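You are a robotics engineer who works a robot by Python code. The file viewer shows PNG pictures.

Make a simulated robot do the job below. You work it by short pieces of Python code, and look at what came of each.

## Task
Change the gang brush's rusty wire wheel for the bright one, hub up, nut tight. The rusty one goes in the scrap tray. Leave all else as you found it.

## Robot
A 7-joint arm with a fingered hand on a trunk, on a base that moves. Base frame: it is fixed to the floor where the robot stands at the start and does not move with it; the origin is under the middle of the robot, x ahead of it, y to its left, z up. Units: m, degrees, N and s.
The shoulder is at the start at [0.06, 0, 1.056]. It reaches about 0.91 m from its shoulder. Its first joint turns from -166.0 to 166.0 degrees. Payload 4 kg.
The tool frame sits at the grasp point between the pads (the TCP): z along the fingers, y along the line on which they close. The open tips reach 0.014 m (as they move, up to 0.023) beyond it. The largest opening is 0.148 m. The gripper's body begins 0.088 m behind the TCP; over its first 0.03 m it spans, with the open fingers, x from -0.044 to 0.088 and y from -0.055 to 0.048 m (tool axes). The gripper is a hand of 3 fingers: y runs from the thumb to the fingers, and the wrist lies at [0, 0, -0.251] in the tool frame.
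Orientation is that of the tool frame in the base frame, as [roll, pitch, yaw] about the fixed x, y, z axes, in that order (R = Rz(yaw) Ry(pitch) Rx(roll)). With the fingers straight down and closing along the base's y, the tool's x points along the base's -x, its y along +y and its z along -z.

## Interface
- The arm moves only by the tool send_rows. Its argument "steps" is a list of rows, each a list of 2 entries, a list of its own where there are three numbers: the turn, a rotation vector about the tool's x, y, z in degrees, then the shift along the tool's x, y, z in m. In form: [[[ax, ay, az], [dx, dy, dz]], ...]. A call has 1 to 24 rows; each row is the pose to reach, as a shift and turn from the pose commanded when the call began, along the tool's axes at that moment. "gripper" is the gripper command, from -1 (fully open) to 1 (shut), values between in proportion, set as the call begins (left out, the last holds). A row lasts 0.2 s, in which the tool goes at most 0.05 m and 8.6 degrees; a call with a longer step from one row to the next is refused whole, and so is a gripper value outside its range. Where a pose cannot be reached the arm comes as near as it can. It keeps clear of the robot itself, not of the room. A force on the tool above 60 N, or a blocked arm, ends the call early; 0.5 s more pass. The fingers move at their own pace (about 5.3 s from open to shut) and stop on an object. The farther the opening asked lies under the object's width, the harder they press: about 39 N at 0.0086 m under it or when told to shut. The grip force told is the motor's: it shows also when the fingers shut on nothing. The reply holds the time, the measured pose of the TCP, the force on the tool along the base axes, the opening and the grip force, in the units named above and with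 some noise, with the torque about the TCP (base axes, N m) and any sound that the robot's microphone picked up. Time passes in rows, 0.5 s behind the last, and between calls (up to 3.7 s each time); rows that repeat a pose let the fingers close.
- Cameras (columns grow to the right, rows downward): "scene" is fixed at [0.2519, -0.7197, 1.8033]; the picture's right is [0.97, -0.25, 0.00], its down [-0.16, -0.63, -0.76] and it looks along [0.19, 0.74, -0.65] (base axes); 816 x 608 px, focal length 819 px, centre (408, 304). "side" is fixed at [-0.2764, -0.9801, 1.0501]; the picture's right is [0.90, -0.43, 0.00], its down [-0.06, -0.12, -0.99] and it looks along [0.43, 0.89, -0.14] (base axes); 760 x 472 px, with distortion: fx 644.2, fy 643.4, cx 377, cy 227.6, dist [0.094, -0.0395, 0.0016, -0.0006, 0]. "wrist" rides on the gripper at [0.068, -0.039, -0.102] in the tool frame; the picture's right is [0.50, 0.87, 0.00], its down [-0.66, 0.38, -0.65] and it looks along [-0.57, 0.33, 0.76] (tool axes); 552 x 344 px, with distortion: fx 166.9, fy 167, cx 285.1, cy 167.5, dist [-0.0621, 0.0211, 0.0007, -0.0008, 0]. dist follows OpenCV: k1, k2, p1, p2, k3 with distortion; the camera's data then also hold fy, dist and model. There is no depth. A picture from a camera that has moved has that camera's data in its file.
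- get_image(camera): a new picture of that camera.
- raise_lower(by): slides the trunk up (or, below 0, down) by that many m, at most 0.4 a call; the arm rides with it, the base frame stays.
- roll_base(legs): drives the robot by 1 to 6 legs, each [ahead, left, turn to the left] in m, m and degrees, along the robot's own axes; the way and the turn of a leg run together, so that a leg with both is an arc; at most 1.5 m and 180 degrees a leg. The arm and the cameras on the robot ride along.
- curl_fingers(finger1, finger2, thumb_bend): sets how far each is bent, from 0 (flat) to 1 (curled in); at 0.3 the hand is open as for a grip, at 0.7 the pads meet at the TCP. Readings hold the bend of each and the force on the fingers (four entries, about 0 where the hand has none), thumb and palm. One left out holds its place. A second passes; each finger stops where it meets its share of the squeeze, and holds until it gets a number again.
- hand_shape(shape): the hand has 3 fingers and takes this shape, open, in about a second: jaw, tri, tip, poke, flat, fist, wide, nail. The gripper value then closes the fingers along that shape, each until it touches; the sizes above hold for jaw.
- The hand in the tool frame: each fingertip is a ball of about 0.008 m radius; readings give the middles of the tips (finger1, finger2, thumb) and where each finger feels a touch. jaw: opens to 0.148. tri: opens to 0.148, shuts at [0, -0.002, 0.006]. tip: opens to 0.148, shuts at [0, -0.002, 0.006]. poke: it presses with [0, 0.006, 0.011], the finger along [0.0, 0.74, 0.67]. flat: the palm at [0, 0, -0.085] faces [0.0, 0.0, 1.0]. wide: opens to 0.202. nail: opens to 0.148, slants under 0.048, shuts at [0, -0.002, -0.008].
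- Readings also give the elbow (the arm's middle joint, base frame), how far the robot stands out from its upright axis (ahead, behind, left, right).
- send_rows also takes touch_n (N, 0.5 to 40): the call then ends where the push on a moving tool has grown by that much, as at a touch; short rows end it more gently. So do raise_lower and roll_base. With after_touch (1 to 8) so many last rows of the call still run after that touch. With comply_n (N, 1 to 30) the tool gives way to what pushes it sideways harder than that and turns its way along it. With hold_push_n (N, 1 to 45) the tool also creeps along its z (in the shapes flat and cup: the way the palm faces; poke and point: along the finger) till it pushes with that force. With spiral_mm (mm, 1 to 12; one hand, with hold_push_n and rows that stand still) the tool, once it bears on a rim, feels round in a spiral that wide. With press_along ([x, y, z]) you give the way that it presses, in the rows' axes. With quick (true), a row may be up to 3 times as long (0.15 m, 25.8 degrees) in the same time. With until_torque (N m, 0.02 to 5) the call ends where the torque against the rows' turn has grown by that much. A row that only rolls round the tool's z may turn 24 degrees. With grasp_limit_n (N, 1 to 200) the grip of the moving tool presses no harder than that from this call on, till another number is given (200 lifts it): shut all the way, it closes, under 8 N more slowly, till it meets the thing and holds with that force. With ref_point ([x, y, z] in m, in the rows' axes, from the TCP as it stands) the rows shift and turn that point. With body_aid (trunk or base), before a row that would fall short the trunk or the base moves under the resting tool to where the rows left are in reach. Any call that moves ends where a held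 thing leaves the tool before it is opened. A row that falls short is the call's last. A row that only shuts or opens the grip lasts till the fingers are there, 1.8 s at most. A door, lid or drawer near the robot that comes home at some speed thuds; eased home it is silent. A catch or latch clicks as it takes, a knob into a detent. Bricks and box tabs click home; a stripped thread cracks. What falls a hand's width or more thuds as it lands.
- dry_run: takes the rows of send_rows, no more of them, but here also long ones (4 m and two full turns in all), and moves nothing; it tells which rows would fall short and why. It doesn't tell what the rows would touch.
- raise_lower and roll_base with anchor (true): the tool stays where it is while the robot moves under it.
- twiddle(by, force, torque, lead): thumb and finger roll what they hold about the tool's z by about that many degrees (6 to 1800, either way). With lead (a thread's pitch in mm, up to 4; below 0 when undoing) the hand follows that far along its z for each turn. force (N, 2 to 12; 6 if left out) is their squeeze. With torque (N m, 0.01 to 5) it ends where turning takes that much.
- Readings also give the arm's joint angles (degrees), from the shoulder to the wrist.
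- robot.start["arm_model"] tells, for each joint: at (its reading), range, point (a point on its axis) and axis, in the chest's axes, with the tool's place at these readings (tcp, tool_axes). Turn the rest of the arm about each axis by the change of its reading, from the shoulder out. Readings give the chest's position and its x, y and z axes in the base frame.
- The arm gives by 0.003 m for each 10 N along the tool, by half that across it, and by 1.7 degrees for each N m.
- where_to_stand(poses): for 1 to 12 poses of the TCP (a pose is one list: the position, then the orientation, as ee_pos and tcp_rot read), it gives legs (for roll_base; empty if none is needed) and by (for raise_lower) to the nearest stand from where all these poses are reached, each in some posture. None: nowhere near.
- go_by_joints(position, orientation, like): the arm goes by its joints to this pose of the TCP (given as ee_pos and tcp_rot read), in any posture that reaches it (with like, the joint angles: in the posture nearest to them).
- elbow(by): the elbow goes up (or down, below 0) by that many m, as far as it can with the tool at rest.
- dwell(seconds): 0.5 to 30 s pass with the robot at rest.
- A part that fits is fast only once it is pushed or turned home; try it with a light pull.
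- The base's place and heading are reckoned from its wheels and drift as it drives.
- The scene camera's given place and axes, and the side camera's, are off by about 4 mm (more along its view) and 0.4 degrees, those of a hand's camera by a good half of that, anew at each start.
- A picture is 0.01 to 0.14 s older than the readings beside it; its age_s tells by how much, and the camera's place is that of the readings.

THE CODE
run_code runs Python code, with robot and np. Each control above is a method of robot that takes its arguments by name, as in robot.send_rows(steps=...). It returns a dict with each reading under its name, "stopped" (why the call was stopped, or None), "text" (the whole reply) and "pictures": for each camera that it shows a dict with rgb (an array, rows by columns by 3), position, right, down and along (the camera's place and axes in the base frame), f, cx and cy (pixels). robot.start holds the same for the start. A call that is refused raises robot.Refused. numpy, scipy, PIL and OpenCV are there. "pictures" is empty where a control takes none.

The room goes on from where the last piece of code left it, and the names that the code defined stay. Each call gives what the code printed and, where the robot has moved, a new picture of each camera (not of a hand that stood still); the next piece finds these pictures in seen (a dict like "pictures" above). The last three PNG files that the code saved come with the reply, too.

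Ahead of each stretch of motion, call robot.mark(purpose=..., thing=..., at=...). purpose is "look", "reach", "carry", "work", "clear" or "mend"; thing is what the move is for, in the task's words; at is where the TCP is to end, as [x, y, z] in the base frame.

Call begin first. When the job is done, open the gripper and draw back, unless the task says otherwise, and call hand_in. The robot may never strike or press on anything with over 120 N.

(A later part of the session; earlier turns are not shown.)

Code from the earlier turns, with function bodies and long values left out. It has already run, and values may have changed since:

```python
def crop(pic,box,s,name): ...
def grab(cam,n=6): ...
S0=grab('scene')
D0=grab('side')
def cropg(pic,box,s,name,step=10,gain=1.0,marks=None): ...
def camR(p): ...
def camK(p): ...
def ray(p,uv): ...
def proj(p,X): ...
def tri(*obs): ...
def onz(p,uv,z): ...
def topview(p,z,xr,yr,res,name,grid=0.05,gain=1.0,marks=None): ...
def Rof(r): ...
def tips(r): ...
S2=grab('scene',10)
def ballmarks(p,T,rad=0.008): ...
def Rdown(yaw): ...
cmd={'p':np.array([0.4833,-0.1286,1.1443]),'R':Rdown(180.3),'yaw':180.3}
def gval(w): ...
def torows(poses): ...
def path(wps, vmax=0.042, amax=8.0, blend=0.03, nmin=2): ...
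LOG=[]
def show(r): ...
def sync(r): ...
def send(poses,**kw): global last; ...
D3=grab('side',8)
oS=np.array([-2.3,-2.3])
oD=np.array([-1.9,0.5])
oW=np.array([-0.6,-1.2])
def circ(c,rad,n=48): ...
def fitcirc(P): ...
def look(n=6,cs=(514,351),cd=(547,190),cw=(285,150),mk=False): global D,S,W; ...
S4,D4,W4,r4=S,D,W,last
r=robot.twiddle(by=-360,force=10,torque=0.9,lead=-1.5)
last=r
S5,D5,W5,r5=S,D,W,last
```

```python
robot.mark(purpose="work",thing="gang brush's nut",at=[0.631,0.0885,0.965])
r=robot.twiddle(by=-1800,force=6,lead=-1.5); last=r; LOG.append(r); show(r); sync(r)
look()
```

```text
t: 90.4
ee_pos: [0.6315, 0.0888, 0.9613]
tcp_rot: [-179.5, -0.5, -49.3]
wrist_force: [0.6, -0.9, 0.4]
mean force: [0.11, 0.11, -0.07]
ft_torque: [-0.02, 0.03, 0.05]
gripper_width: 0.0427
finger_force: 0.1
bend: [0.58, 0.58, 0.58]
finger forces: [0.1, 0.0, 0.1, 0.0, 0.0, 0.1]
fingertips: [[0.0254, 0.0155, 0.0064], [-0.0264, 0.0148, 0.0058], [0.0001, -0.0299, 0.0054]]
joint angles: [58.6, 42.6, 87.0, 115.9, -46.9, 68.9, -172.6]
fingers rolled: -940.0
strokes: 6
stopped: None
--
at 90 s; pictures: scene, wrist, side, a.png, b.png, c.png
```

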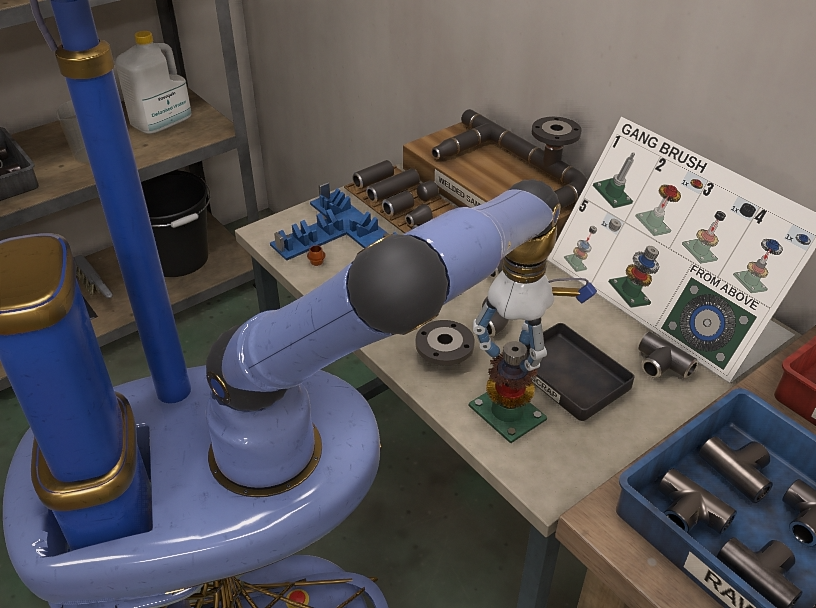

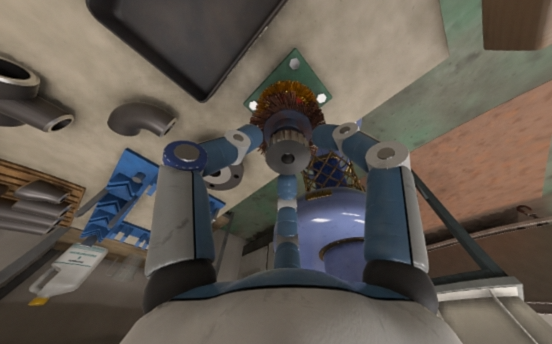

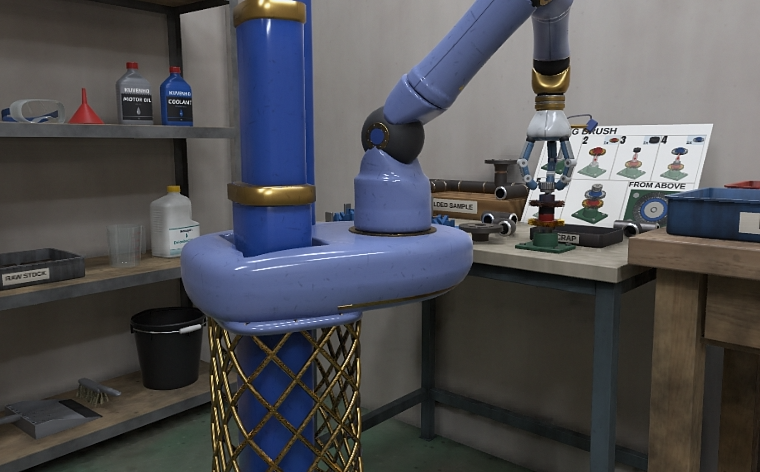

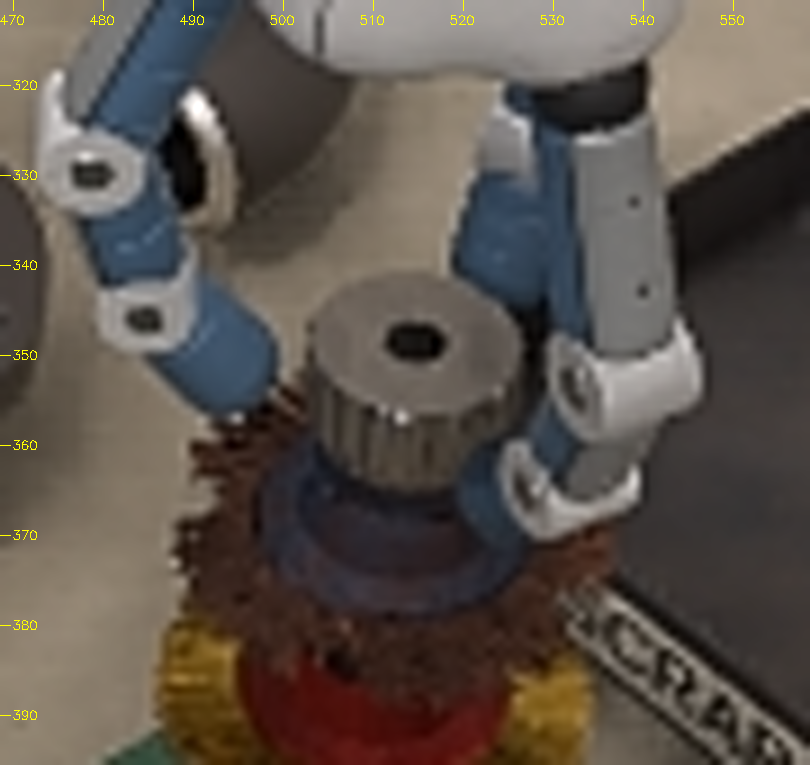

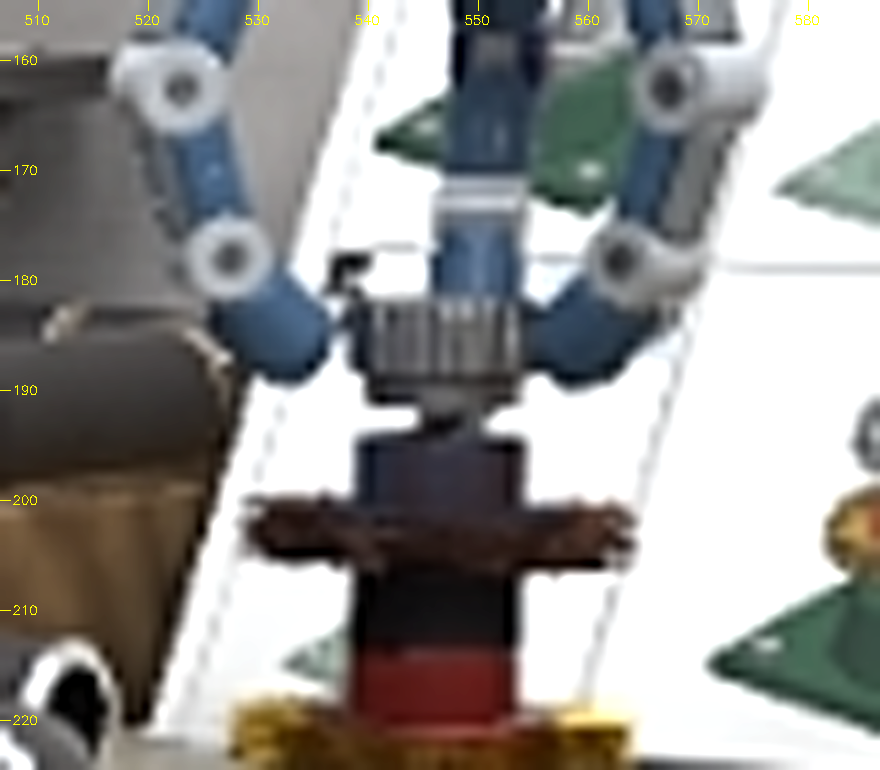

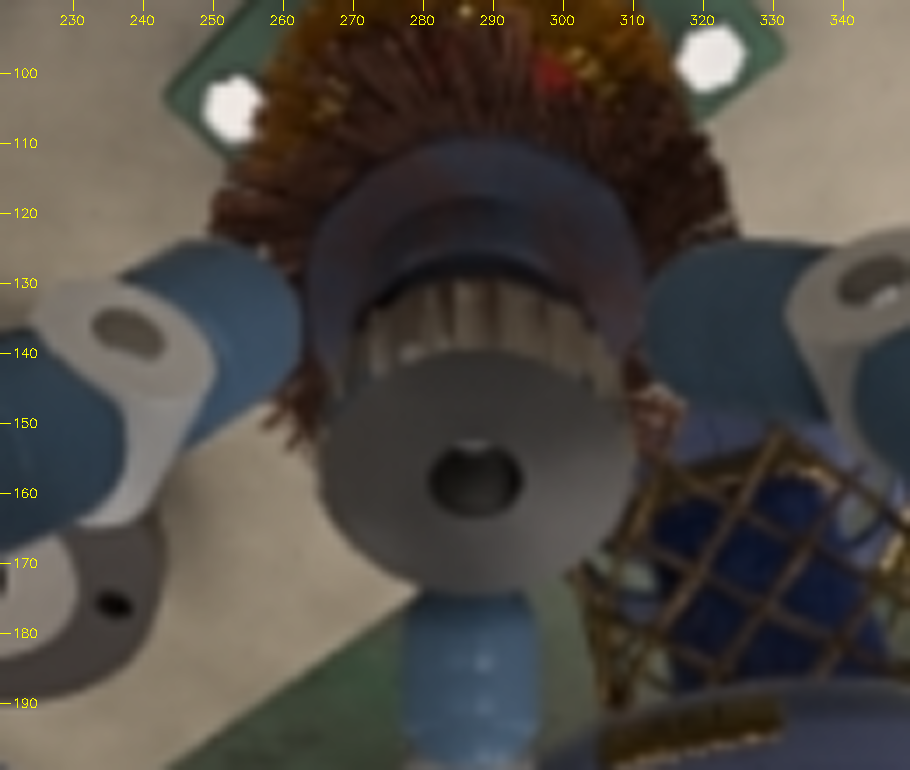

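```python
def rollrows(a,step=22,dz=0.0):
    n=2
    while True:
        w=np.array([min(1,(i+1)/2.,(n-i)/2.) for i in range(n)])
        if w.sum()*step>=abs(a): break
        n+=1
    u=np.cumsum(w)/w.sum()
    return [[[0,0,float(a*x)],[0,0,float(dz*x)]] for x in u]
rows=rollrows(320)
d=robot.dry_run(steps=rows); print(d['text'])
if d['text'].startswith('every row'):
    r=robot.send_rows(steps=rows,gripper=gval(0.048)); last=r; LOG.append(r); print(r['text']); sync(r)
```

```text
every row is in reach
fingertips at the last pose, as now bent (base frame): [[0.654, 0.071, 0.956], [0.602, 0.079, 0.955], [0.635, 0.119, 0.956]]
t: 94.1
ee_pos: [0.6317, 0.09, 0.9623]
tcp_rot: [179.9, -0.5, -9.4]
wrist_force: [-0.9, 0.1, 0.0]
ft_torque: [-0.03, -0.01, 0.02]
gripper_width: 0.0465
finger_force: 0.1
shape: tip
bend: [0.57, 0.57, 0.57]
finger forces: [0.1, 0.0, 0.0, 0.0, 0.0, 0.1]
fingertips: [[0.0277, 0.0161, 0.0055], [-0.0277, 0.0163, 0.0059], [-0.0002, -0.0318, 0.0065]]
joint angles: [15.2, 12.5, 23.0, 115.7, -6.3, 52.3, 110.8]
elbow: [0.3511, 0.0405, 1.3786]
joints allow a turn about the tool's z of: [60.0, -330.0]
trunk travel left (down, up): [-0.492, 0.098]
robot x, y, heading: [0.1877, 0.0535, 0.4]
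stands out: [0.544, 0.339, 0.33, 0.306]
chest position: [0.1871, 0.0509, 1.0564]
chest axes: [[1.0, 0.0057, -0.0001], [-0.0057, 1.0, 0.0], [0.0001, 0.0, 1.0]]
at 94 s; pictures: scene, wrist, side
```

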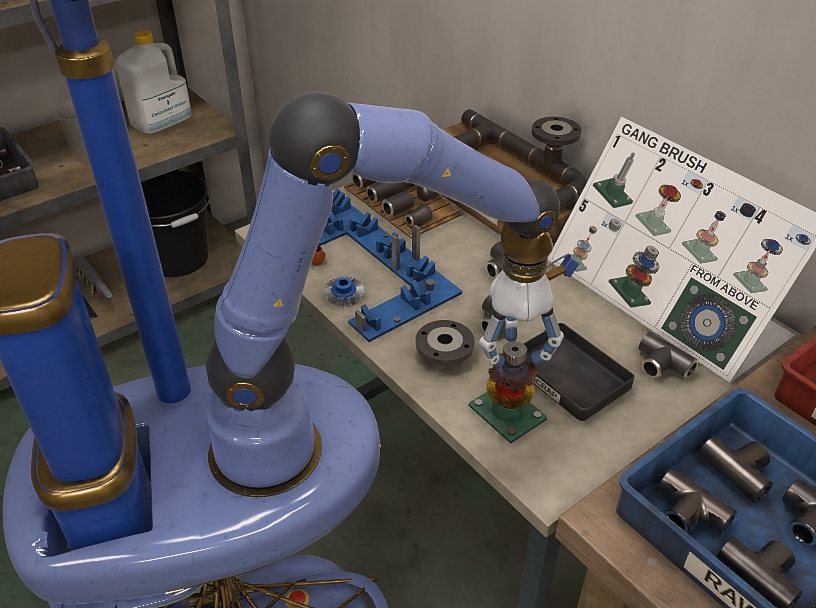

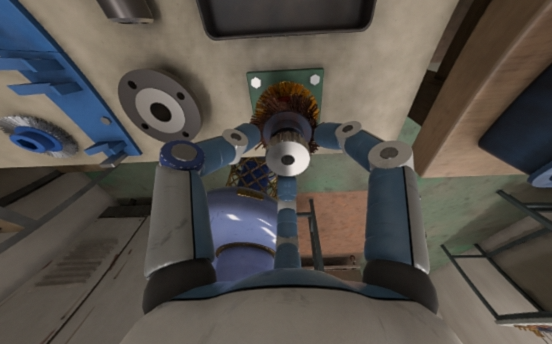

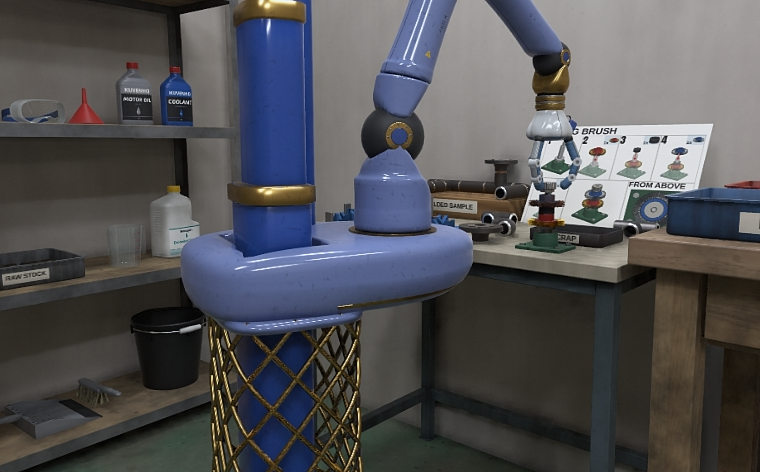

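```python
W6=grab('wrist',6); r6=last
r=robot.twiddle(by=-1800,force=6,lead=-1.5); last=r; LOG.append(r); show(r); sync(r)
look()
```

```text
t: 104.0
ee_pos: [0.6326, 0.0888, 0.9678]
tcp_rot: [-179.6, -0.3, -59.3]
wrist_force: [-0.1, -0.6, -1.5]
ft_torque: [0.01, -0.01, -0.01]
gripper_width: 0.0286
finger_force: 4.0
bend: [0.61, 0.61, 0.63]
finger forces: [3.5, 4.6, 0.1, 0.0, 4.5, 0.0]
fingertips: [[0.0212, 0.0116, 0.0064], [-0.0213, 0.012, 0.0071], [-0.0001, -0.0231, 0.006]]
touch: [[0.0165, 0.0097, 0.0059], [-0.0161, 0.0101, 0.0072], [-0.0005, -0.0158, 0.006]]
joint angles: [57.8, 35.8, 82.1, 115.0, -40.0, 65.1, -168.7]
fingers rolled: -310.0
strokes: 2
stopped: it has come off its thread and is still held
stopped: it has come off its thread and is still held
--
at 104 s; pictures: scene, wrist, side, a.png, b.png, c.png
```

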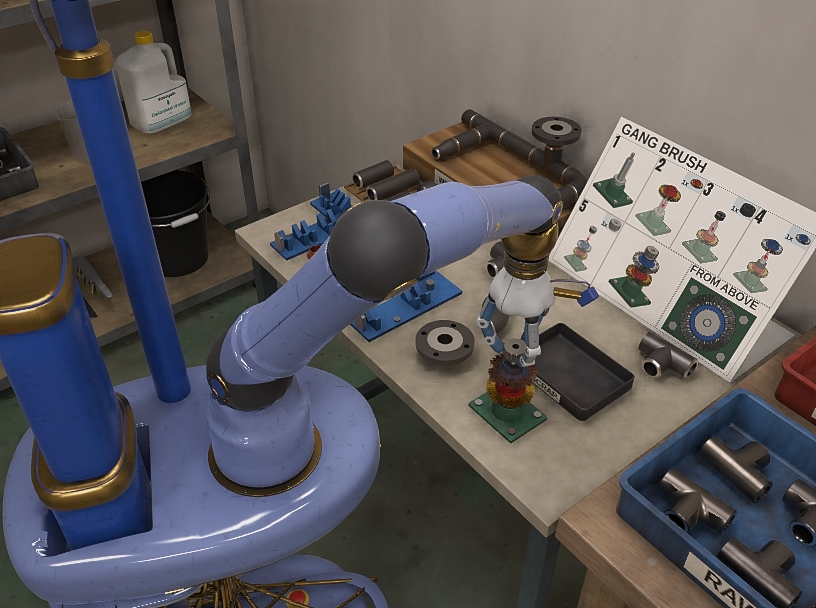

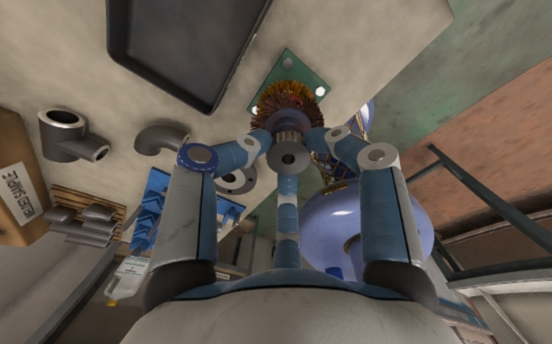

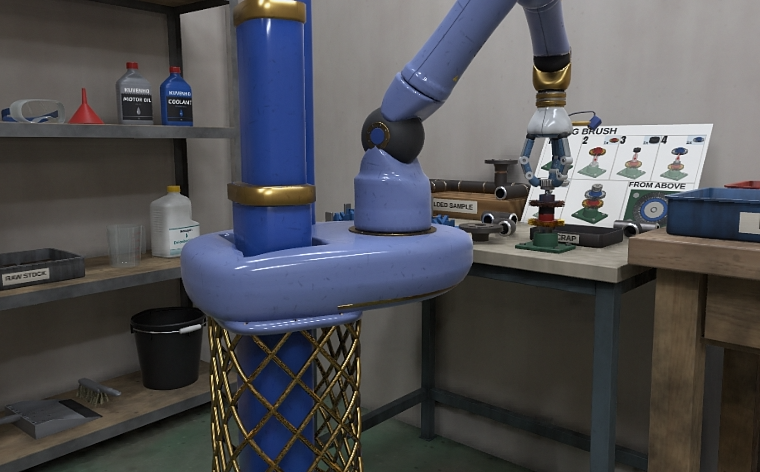

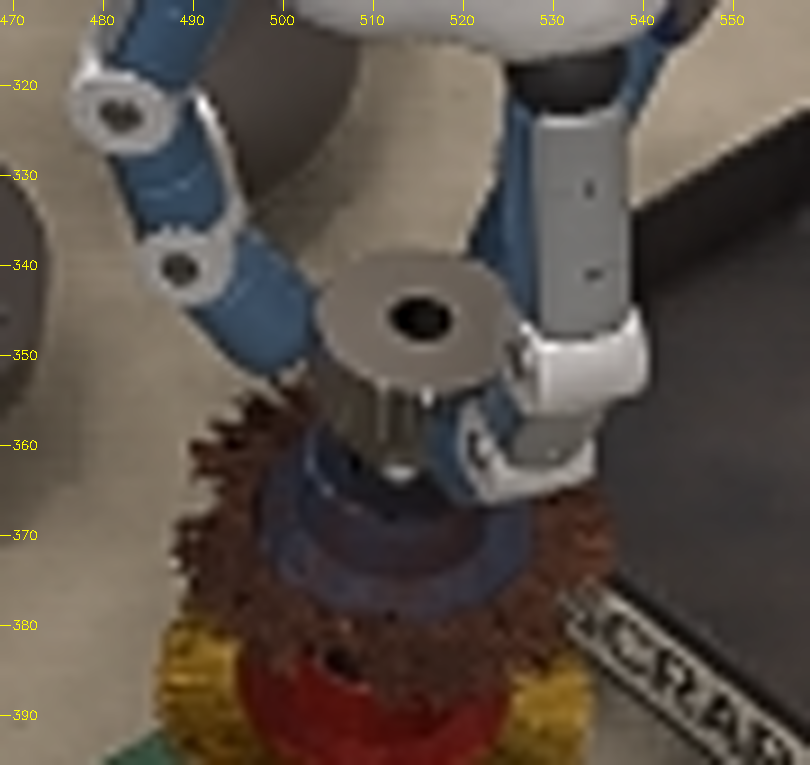

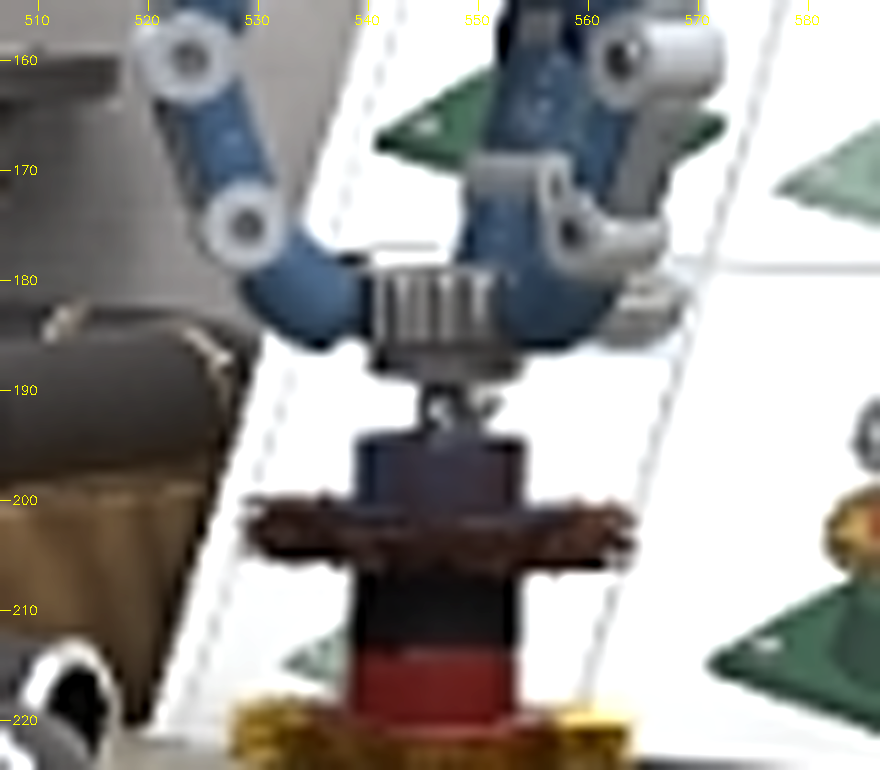

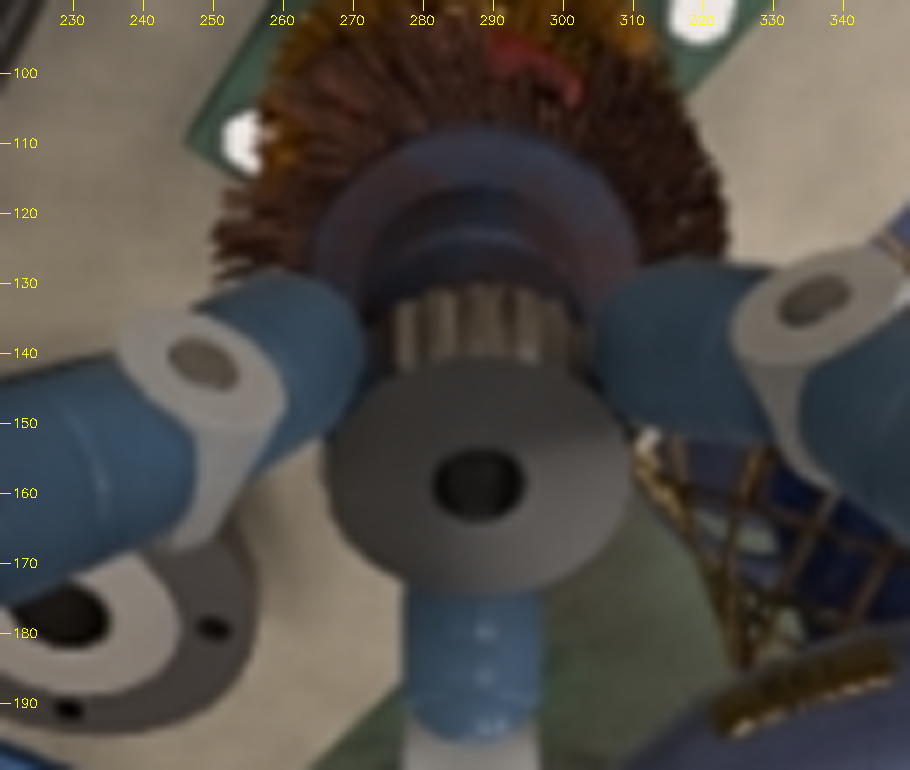

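```python
W7,r7=W,last
print('tub corner',tri((S0,np.array((619.5,478))-oS),(D0,np.array((665,196))-oD)))
cmd['yaw']=300.7
NP=np.array([0.652,-0.018])
robot.mark(purpose="carry",thing="gang brush's nut",at=[NP[0],NP[1],0.8415])
ps=path([[0.6324,0.0888,1.012,296],[NP[0],NP[1],0.995,255],[NP[0],NP[1],0.852,200]],blend=0.035,vmax=0.035)
print(np.array(ps))
d=robot.dry_run(steps=torows(ps)); print(d['text'])
assert d['text'].startswith('every row')
r=send(ps)
```

```text
tub corner (array([ 0.6829, -0.1588,  0.95  ]), [array([0.2, 0.2]), array([-0.1, -0.1])])
[[  0.6326   0.0888   0.9782 299.5894]
 [  0.633    0.0859   1.0003 296.0902]
 [  0.636    0.0692   1.0075 288.6298]
 [  0.6395   0.0502   1.0059 281.1694]
 [  0.6431   0.0307   1.0028 273.7089]
 [  0.6466   0.0115   0.9995 266.2485]
 [  0.6494  -0.0037   0.9929 258.7881]
 [  0.6512  -0.0134   0.9816 251.3277]
 [  0.652   -0.0177   0.9658 243.8673]
 [  0.652   -0.018    0.9467 236.4068]
 [  0.652   -0.018    0.9273 228.9464]
 [  0.652   -0.018    0.9079 221.486 ]
 [  0.652   -0.018    0.8885 214.0256]
 [  0.652   -0.018    0.8691 206.5652]
 [  0.652   -0.018    0.8567 201.7905]
 [  0.652   -0.018    0.852  200.    ]]
every row is in reach
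fingertips at the last pose, as now bent (base frame): [[0.628, -0.015, 0.846], [0.667, -0.001, 0.845], [0.659, -0.04, 0.846]]
t: 107.6
ee_pos: [0.651, -0.0201, 0.8499]
tcp_rot: [179.8, 0.0, -160.0]
wrist_force: [0.2, -0.5, -1.1]
ft_torque: [0.0, 0.01, 0.02]
gripper_width: 0.0296
finger_force: 38.3
bend: [0.63, 0.62, 0.62]
finger forces: [34.6, 36.3, 0.0, 0.1, 37.4, 0.1]
fingertips: [[0.0192, 0.0111, 0.0042], [-0.0201, 0.012, 0.0059], [-0.0005, -0.0209, 0.005]]
touch: [[0.0167, 0.0094, 0.0053], [-0.0163, 0.0098, 0.0054], [0.0004, -0.0165, 0.0056]]
joint angles: [49.8, 37.7, 49.2, 115.7, -40.2, 45.4, -86.2]
joints allow a turn about the tool's z of: [350.0, -100.0]
stopped: None
--
at 108 s; pictures: scene, wrist, side
```

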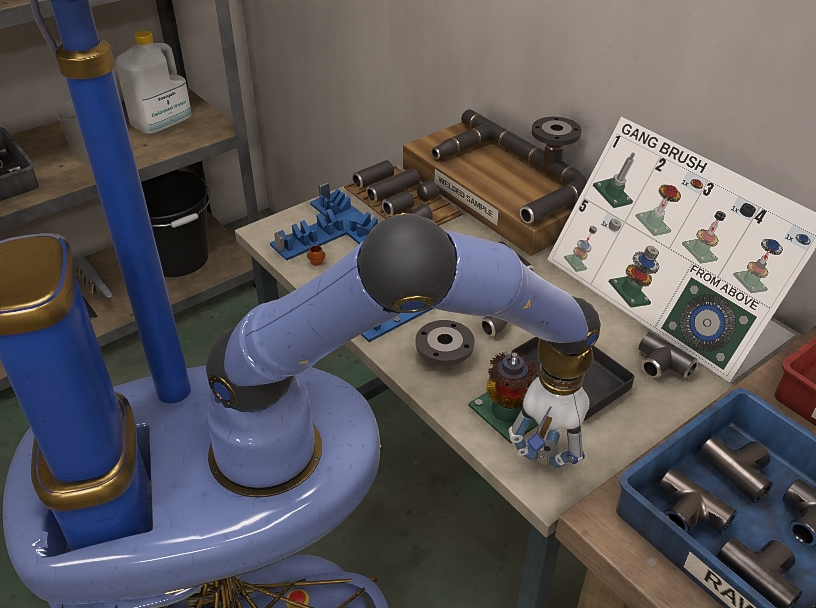

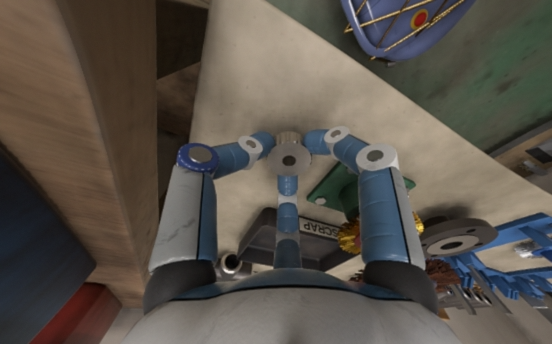

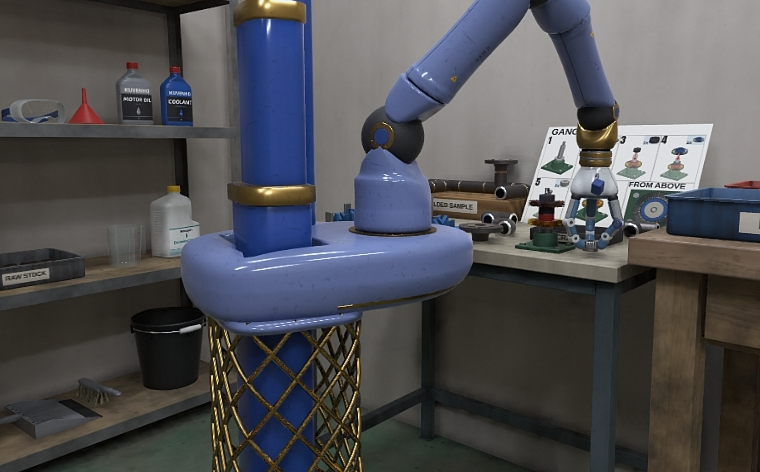

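```python
sync(last); cmd['R']=Rdown(200); cmd['yaw']=200
p=cmd['p'].copy()
r=send([[p[0],p[1],p[2]-0.002*i,200] for i in range(1,8)],touch_n=2.5)
S8=grab('scene',16); D8=grab('side',10); W8=grab('wrist',6); r8=last
cropg(S8,(492,342,534,382),24,'a.png',gain=1.8)
cropg(D8,(525,175,610,260),11,'b.png',gain=1.2)
```

```text
t: 109.8
ee_pos: [0.6525, -0.0186, 0.8391]
tcp_rot: [179.8, 0.0, -159.7]
wrist_force: [0.3, 0.0, -0.4]
ft_torque: [0.0, -0.02, 0.01]
gripper_width: 0.0294
finger_force: 39.0
bend: [0.63, 0.62, 0.62]
finger forces: [34.6, 36.9, 0.1, 0.0, 37.6, 0.0]
fingertips: [[0.0192, 0.0111, 0.0042], [-0.0201, 0.012, 0.0059], [-0.0005, -0.0209, 0.005]]
touch: [[0.0161, 0.0092, 0.0049], [-0.0161, 0.0107, 0.0065], [-0.0002, -0.0159, 0.0045]]
joint angles: [48.6, 38.8, 47.8, 116.0, -41.7, 43.9, -85.1]
joints allow a turn about the tool's z of: [350.0, -110.0]
stopped in row 7: the force on the tool changed by as much as was asked; the commanded pose now lies on the row's line, as far along as the tool got
stopped: stopped in row 7: the force on the tool changed by as much as was asked; the commanded pose now lies on the row's line, as far along as the tool got
--
at 110 s; pictures: scene, wrist, side, a.png, b.png
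```

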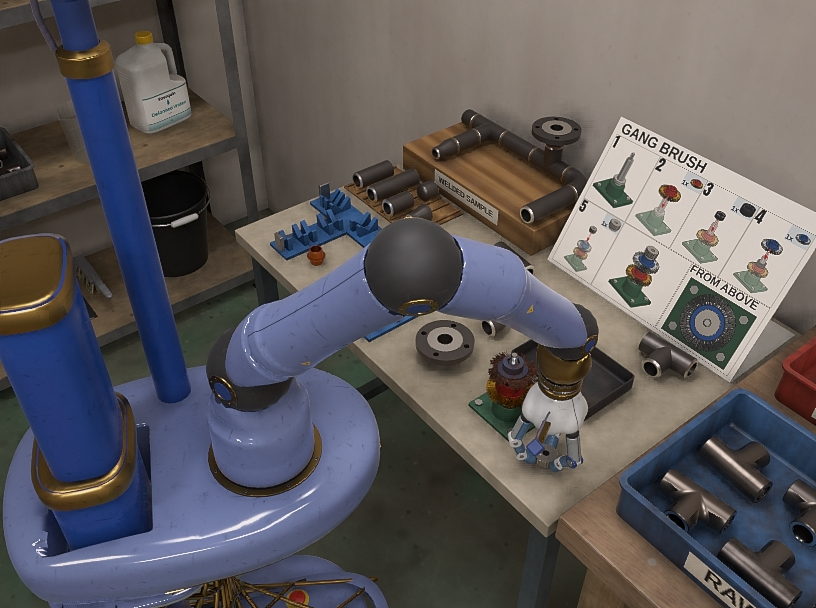

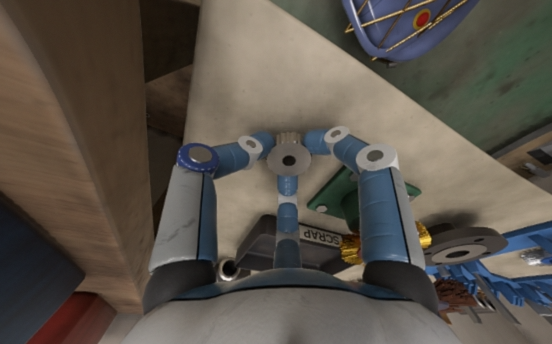

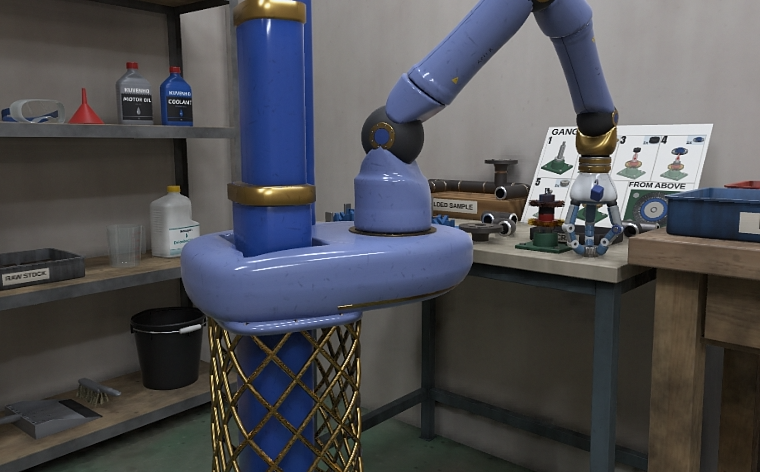

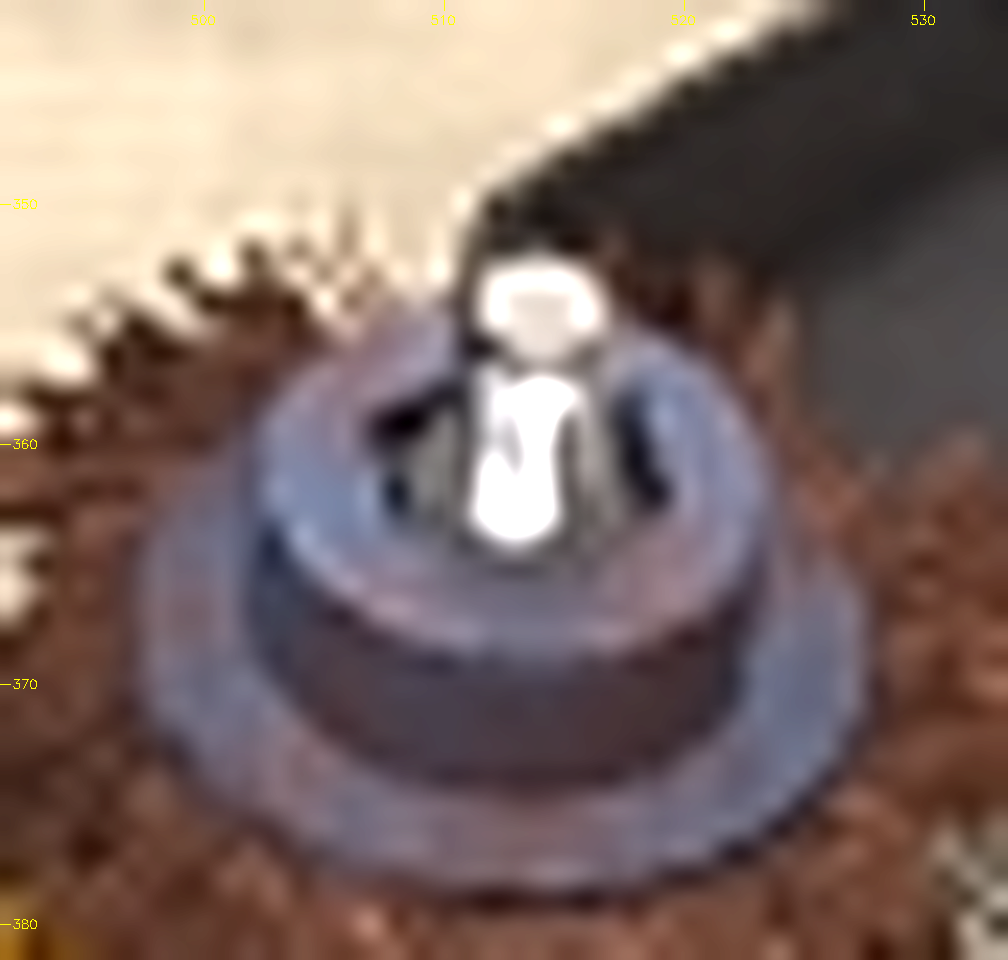

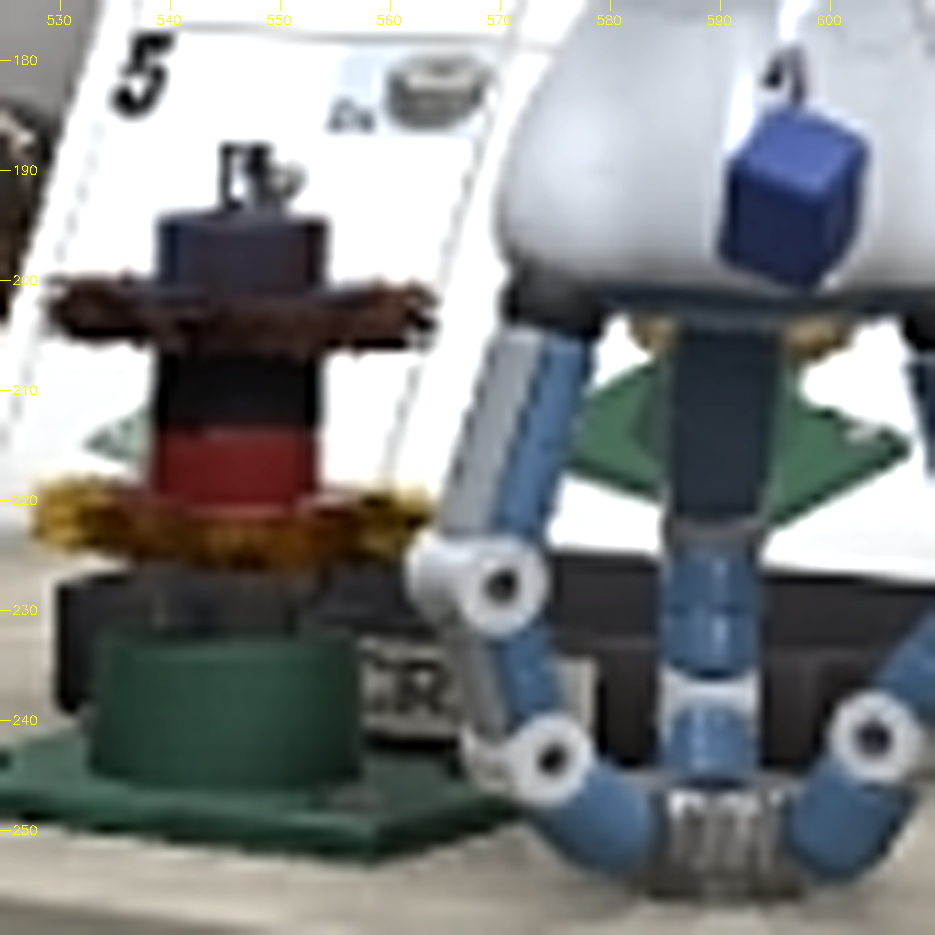

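```python
NUT=np.array(last['ee_pos']); cmd['R']=Rdown(200); cmd['yaw']=200
p=cmd['p'].copy(); here=lambda: np.r_[cmd['p'],cmd['yaw']]
robot.mark(purpose="clear",thing="gang brush's nut",at=[p[0],p[1],p[2]])
r=send([here()],gripper=gval(0.05))
assert r['gripper_width']>0.043
robot.mark(purpose="reach",thing="rusty wire wheel",at=[0.6315,0.089,0.938])
ps=path([[p[0],p[1],1.0,140],[0.6315,0.089,1.005,96],[0.6315,0.089,0.972,90]],blend=0.035,vmax=0.035)
print(np.array(ps))
r=send(ps)
look(8,cw=(285,135))
```

```text
t: 111.0
ee_pos: [0.6526, -0.0186, 0.8388]
tcp_rot: [179.8, 0.0, -159.7]
wrist_force: [0.0, 0.4, 0.4]
mean force: [-0.07, 0.06, 0.39]
ft_torque: [-0.01, -0.01, 0.02]
gripper_width: 0.0505
finger_force: 0.1
bend: [0.56, 0.57, 0.56]
finger forces: [0.1, 0.0, 0.0, 0.0, 0.0, 0.1]
fingertips: [[0.0283, 0.0172, 0.0051], [-0.0279, 0.0172, 0.0062], [-0.001, -0.0329, 0.0059]]
joint angles: [48.6, 38.8, 47.7, 116.0, -41.7, 43.9, -85.1]
joints allow a turn about the tool's z of: [350.0, -110.0]
stopped: None
--
[[  0.6525  -0.0186   0.8459 197.4531]
 [  0.6525  -0.0186   0.8613 191.7226]
 [  0.6525  -0.0186   0.8826 183.7636]
 [  0.6525  -0.0186   0.904  175.8046]
 [  0.6525  -0.0186   0.9253 167.8455]
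 [  0.6525  -0.0186   0.9467 159.8865]
 [  0.6525  -0.0185   0.9679 151.9275]
 [  0.6517  -0.0145   0.9851 143.9684]
 [  0.6498  -0.0046   0.996  136.0094]
 [  0.6468   0.0108   1.0011 128.0504]
 [  0.643    0.0301   1.0023 120.0914]
 [  0.6392   0.0495   1.0032 112.1323]
 [  0.6355   0.0686   1.0031 104.1733]
 [  0.6322   0.0852   0.9974  96.2143]
 [  0.6315   0.089    0.9804  91.5195]
 [  0.6315   0.089    0.972   90.    ]]
t: 114.6
ee_pos: [0.6309, 0.0886, 0.9709]
tcp_rot: [180.0, -0.2, 90.0]
wrist_force: [0.8, 0.1, -1.2]
ft_torque: [0.02, 0.01, -0.01]
gripper_width: 0.0509
finger_force: 0.0
bend: [0.56, 0.56, 0.57]
finger forces: [0.0, 0.1, 0.0, 0.0, 0.1, 0.0]
fingertips: [[0.0284, 0.0162, 0.006], [-0.0279, 0.0172, 0.0062], [-0.001, -0.0329, 0.0059]]
joint angles: [31.0, 14.1, 40.9, 114.5, -11.0, 55.2, 15.6]
joints allow a turn about the tool's z of: [160.0, -240.0]
stopped: None
--
at 115 s; pictures: scene, wrist, side, a.png, b.png, c.png
```

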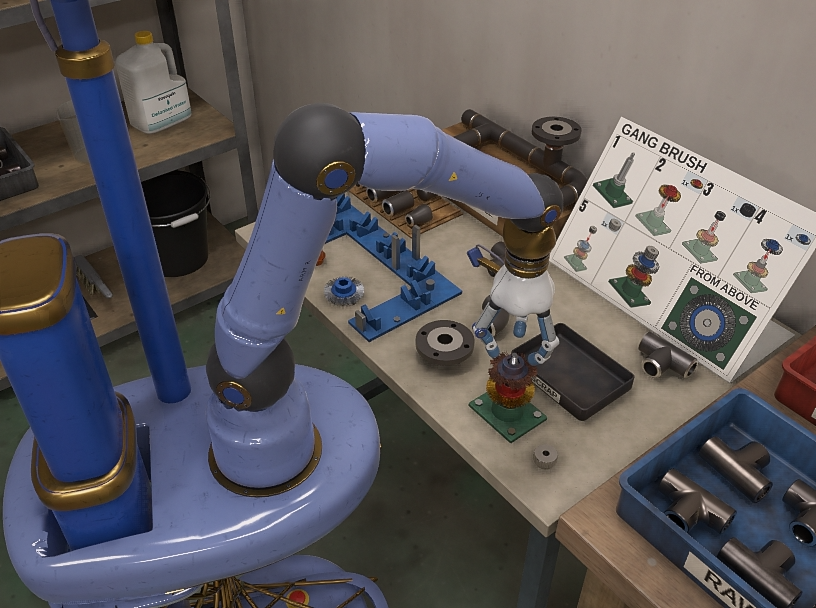

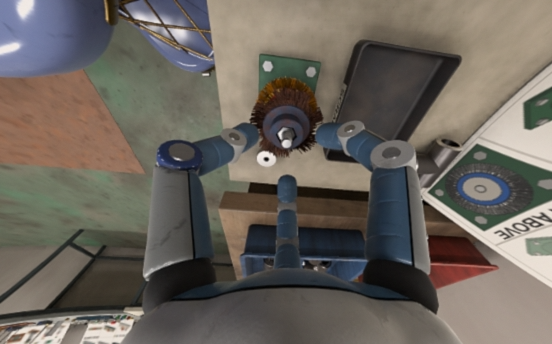

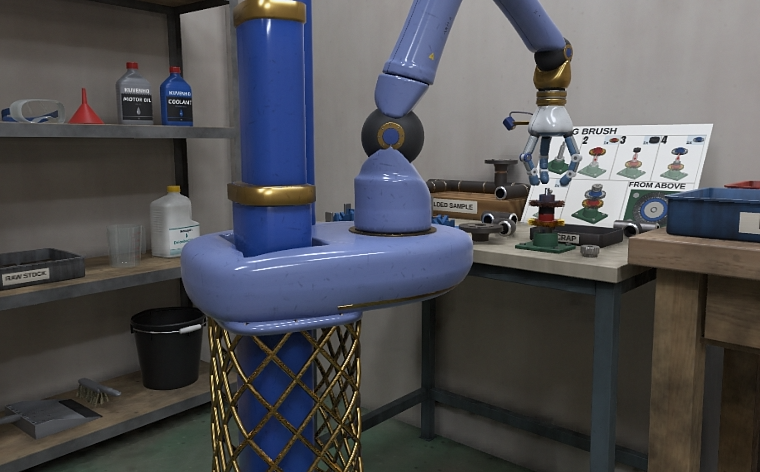

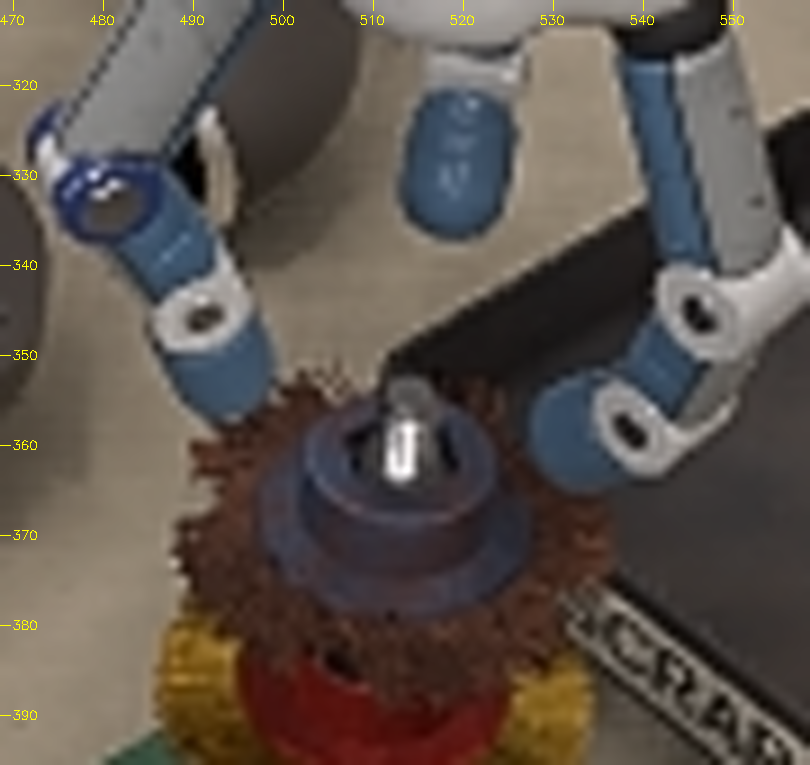

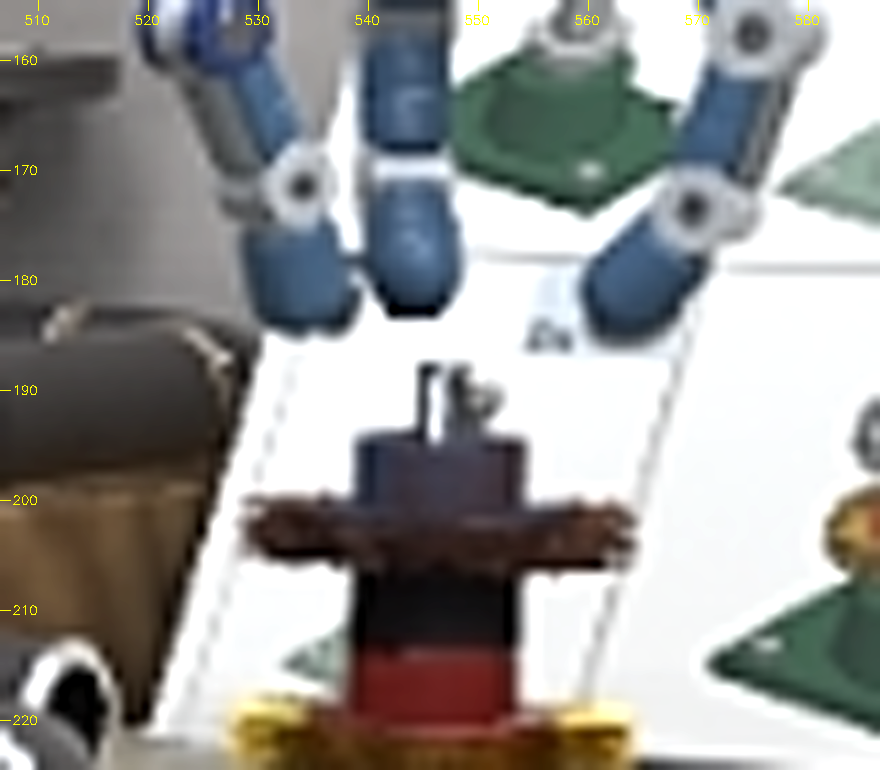

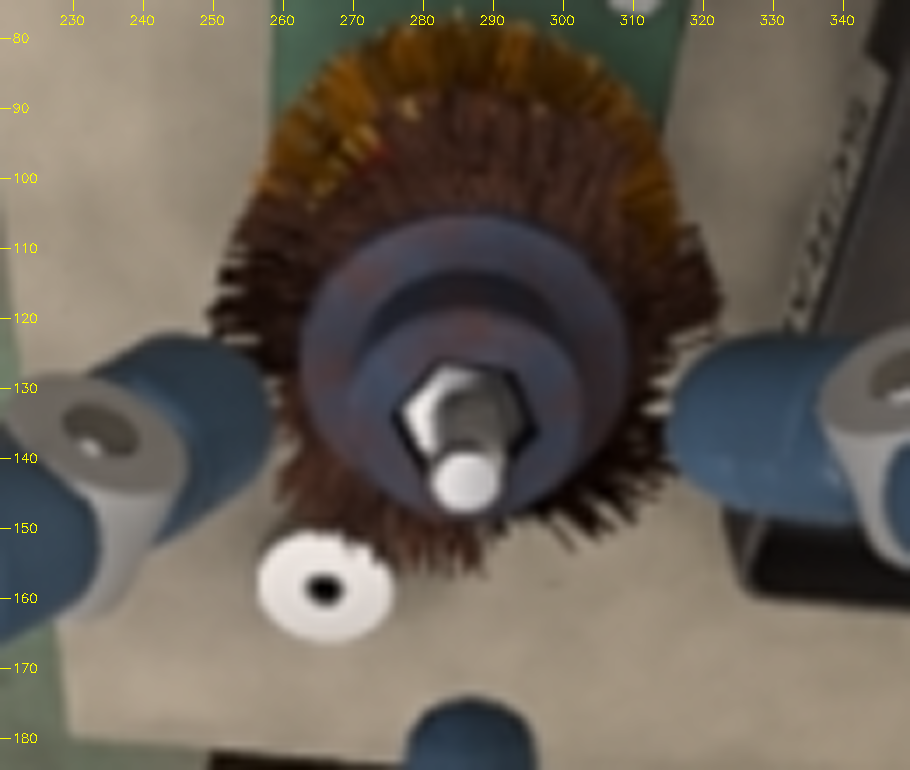

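```python
W9=grab('wrist',16); r9=last; S9=S
def corr(p,o):
    q=dict(p); q['cx']=p['cx']+o[0]; q['cy']=p['cy']+o[1]; return q
topview(corr(W9,oW),0.9355,(0.607,0.657),(0.064,0.114),0.00005,'a.png',grid=0.005,gain=2.2)
topview(corr(S8,oS),0.9355,(0.607,0.657),(0.064,0.114),0.00005,'b.png',grid=0.005,gain=2)
print(tri((S0,np.array((343,282.2))-oS),(D0,np.array((387.8,222))-oD)),onz(S0,np.array((343,282.2))-oS,0.844))
topview(corr(S2,oS),0.844,(0.415,0.465),(0.427,0.477),0.00005,'c.png',grid=0.005,gain=1.5)
```

```text
(array([0.439 , 0.447 , 0.8475]), [array([0.3, 0.2]), array([-0.2, -0.1])]) [0.4392 0.4518 0.844 ]
at 115 s; pictures: a.png, b.png, c.png
```

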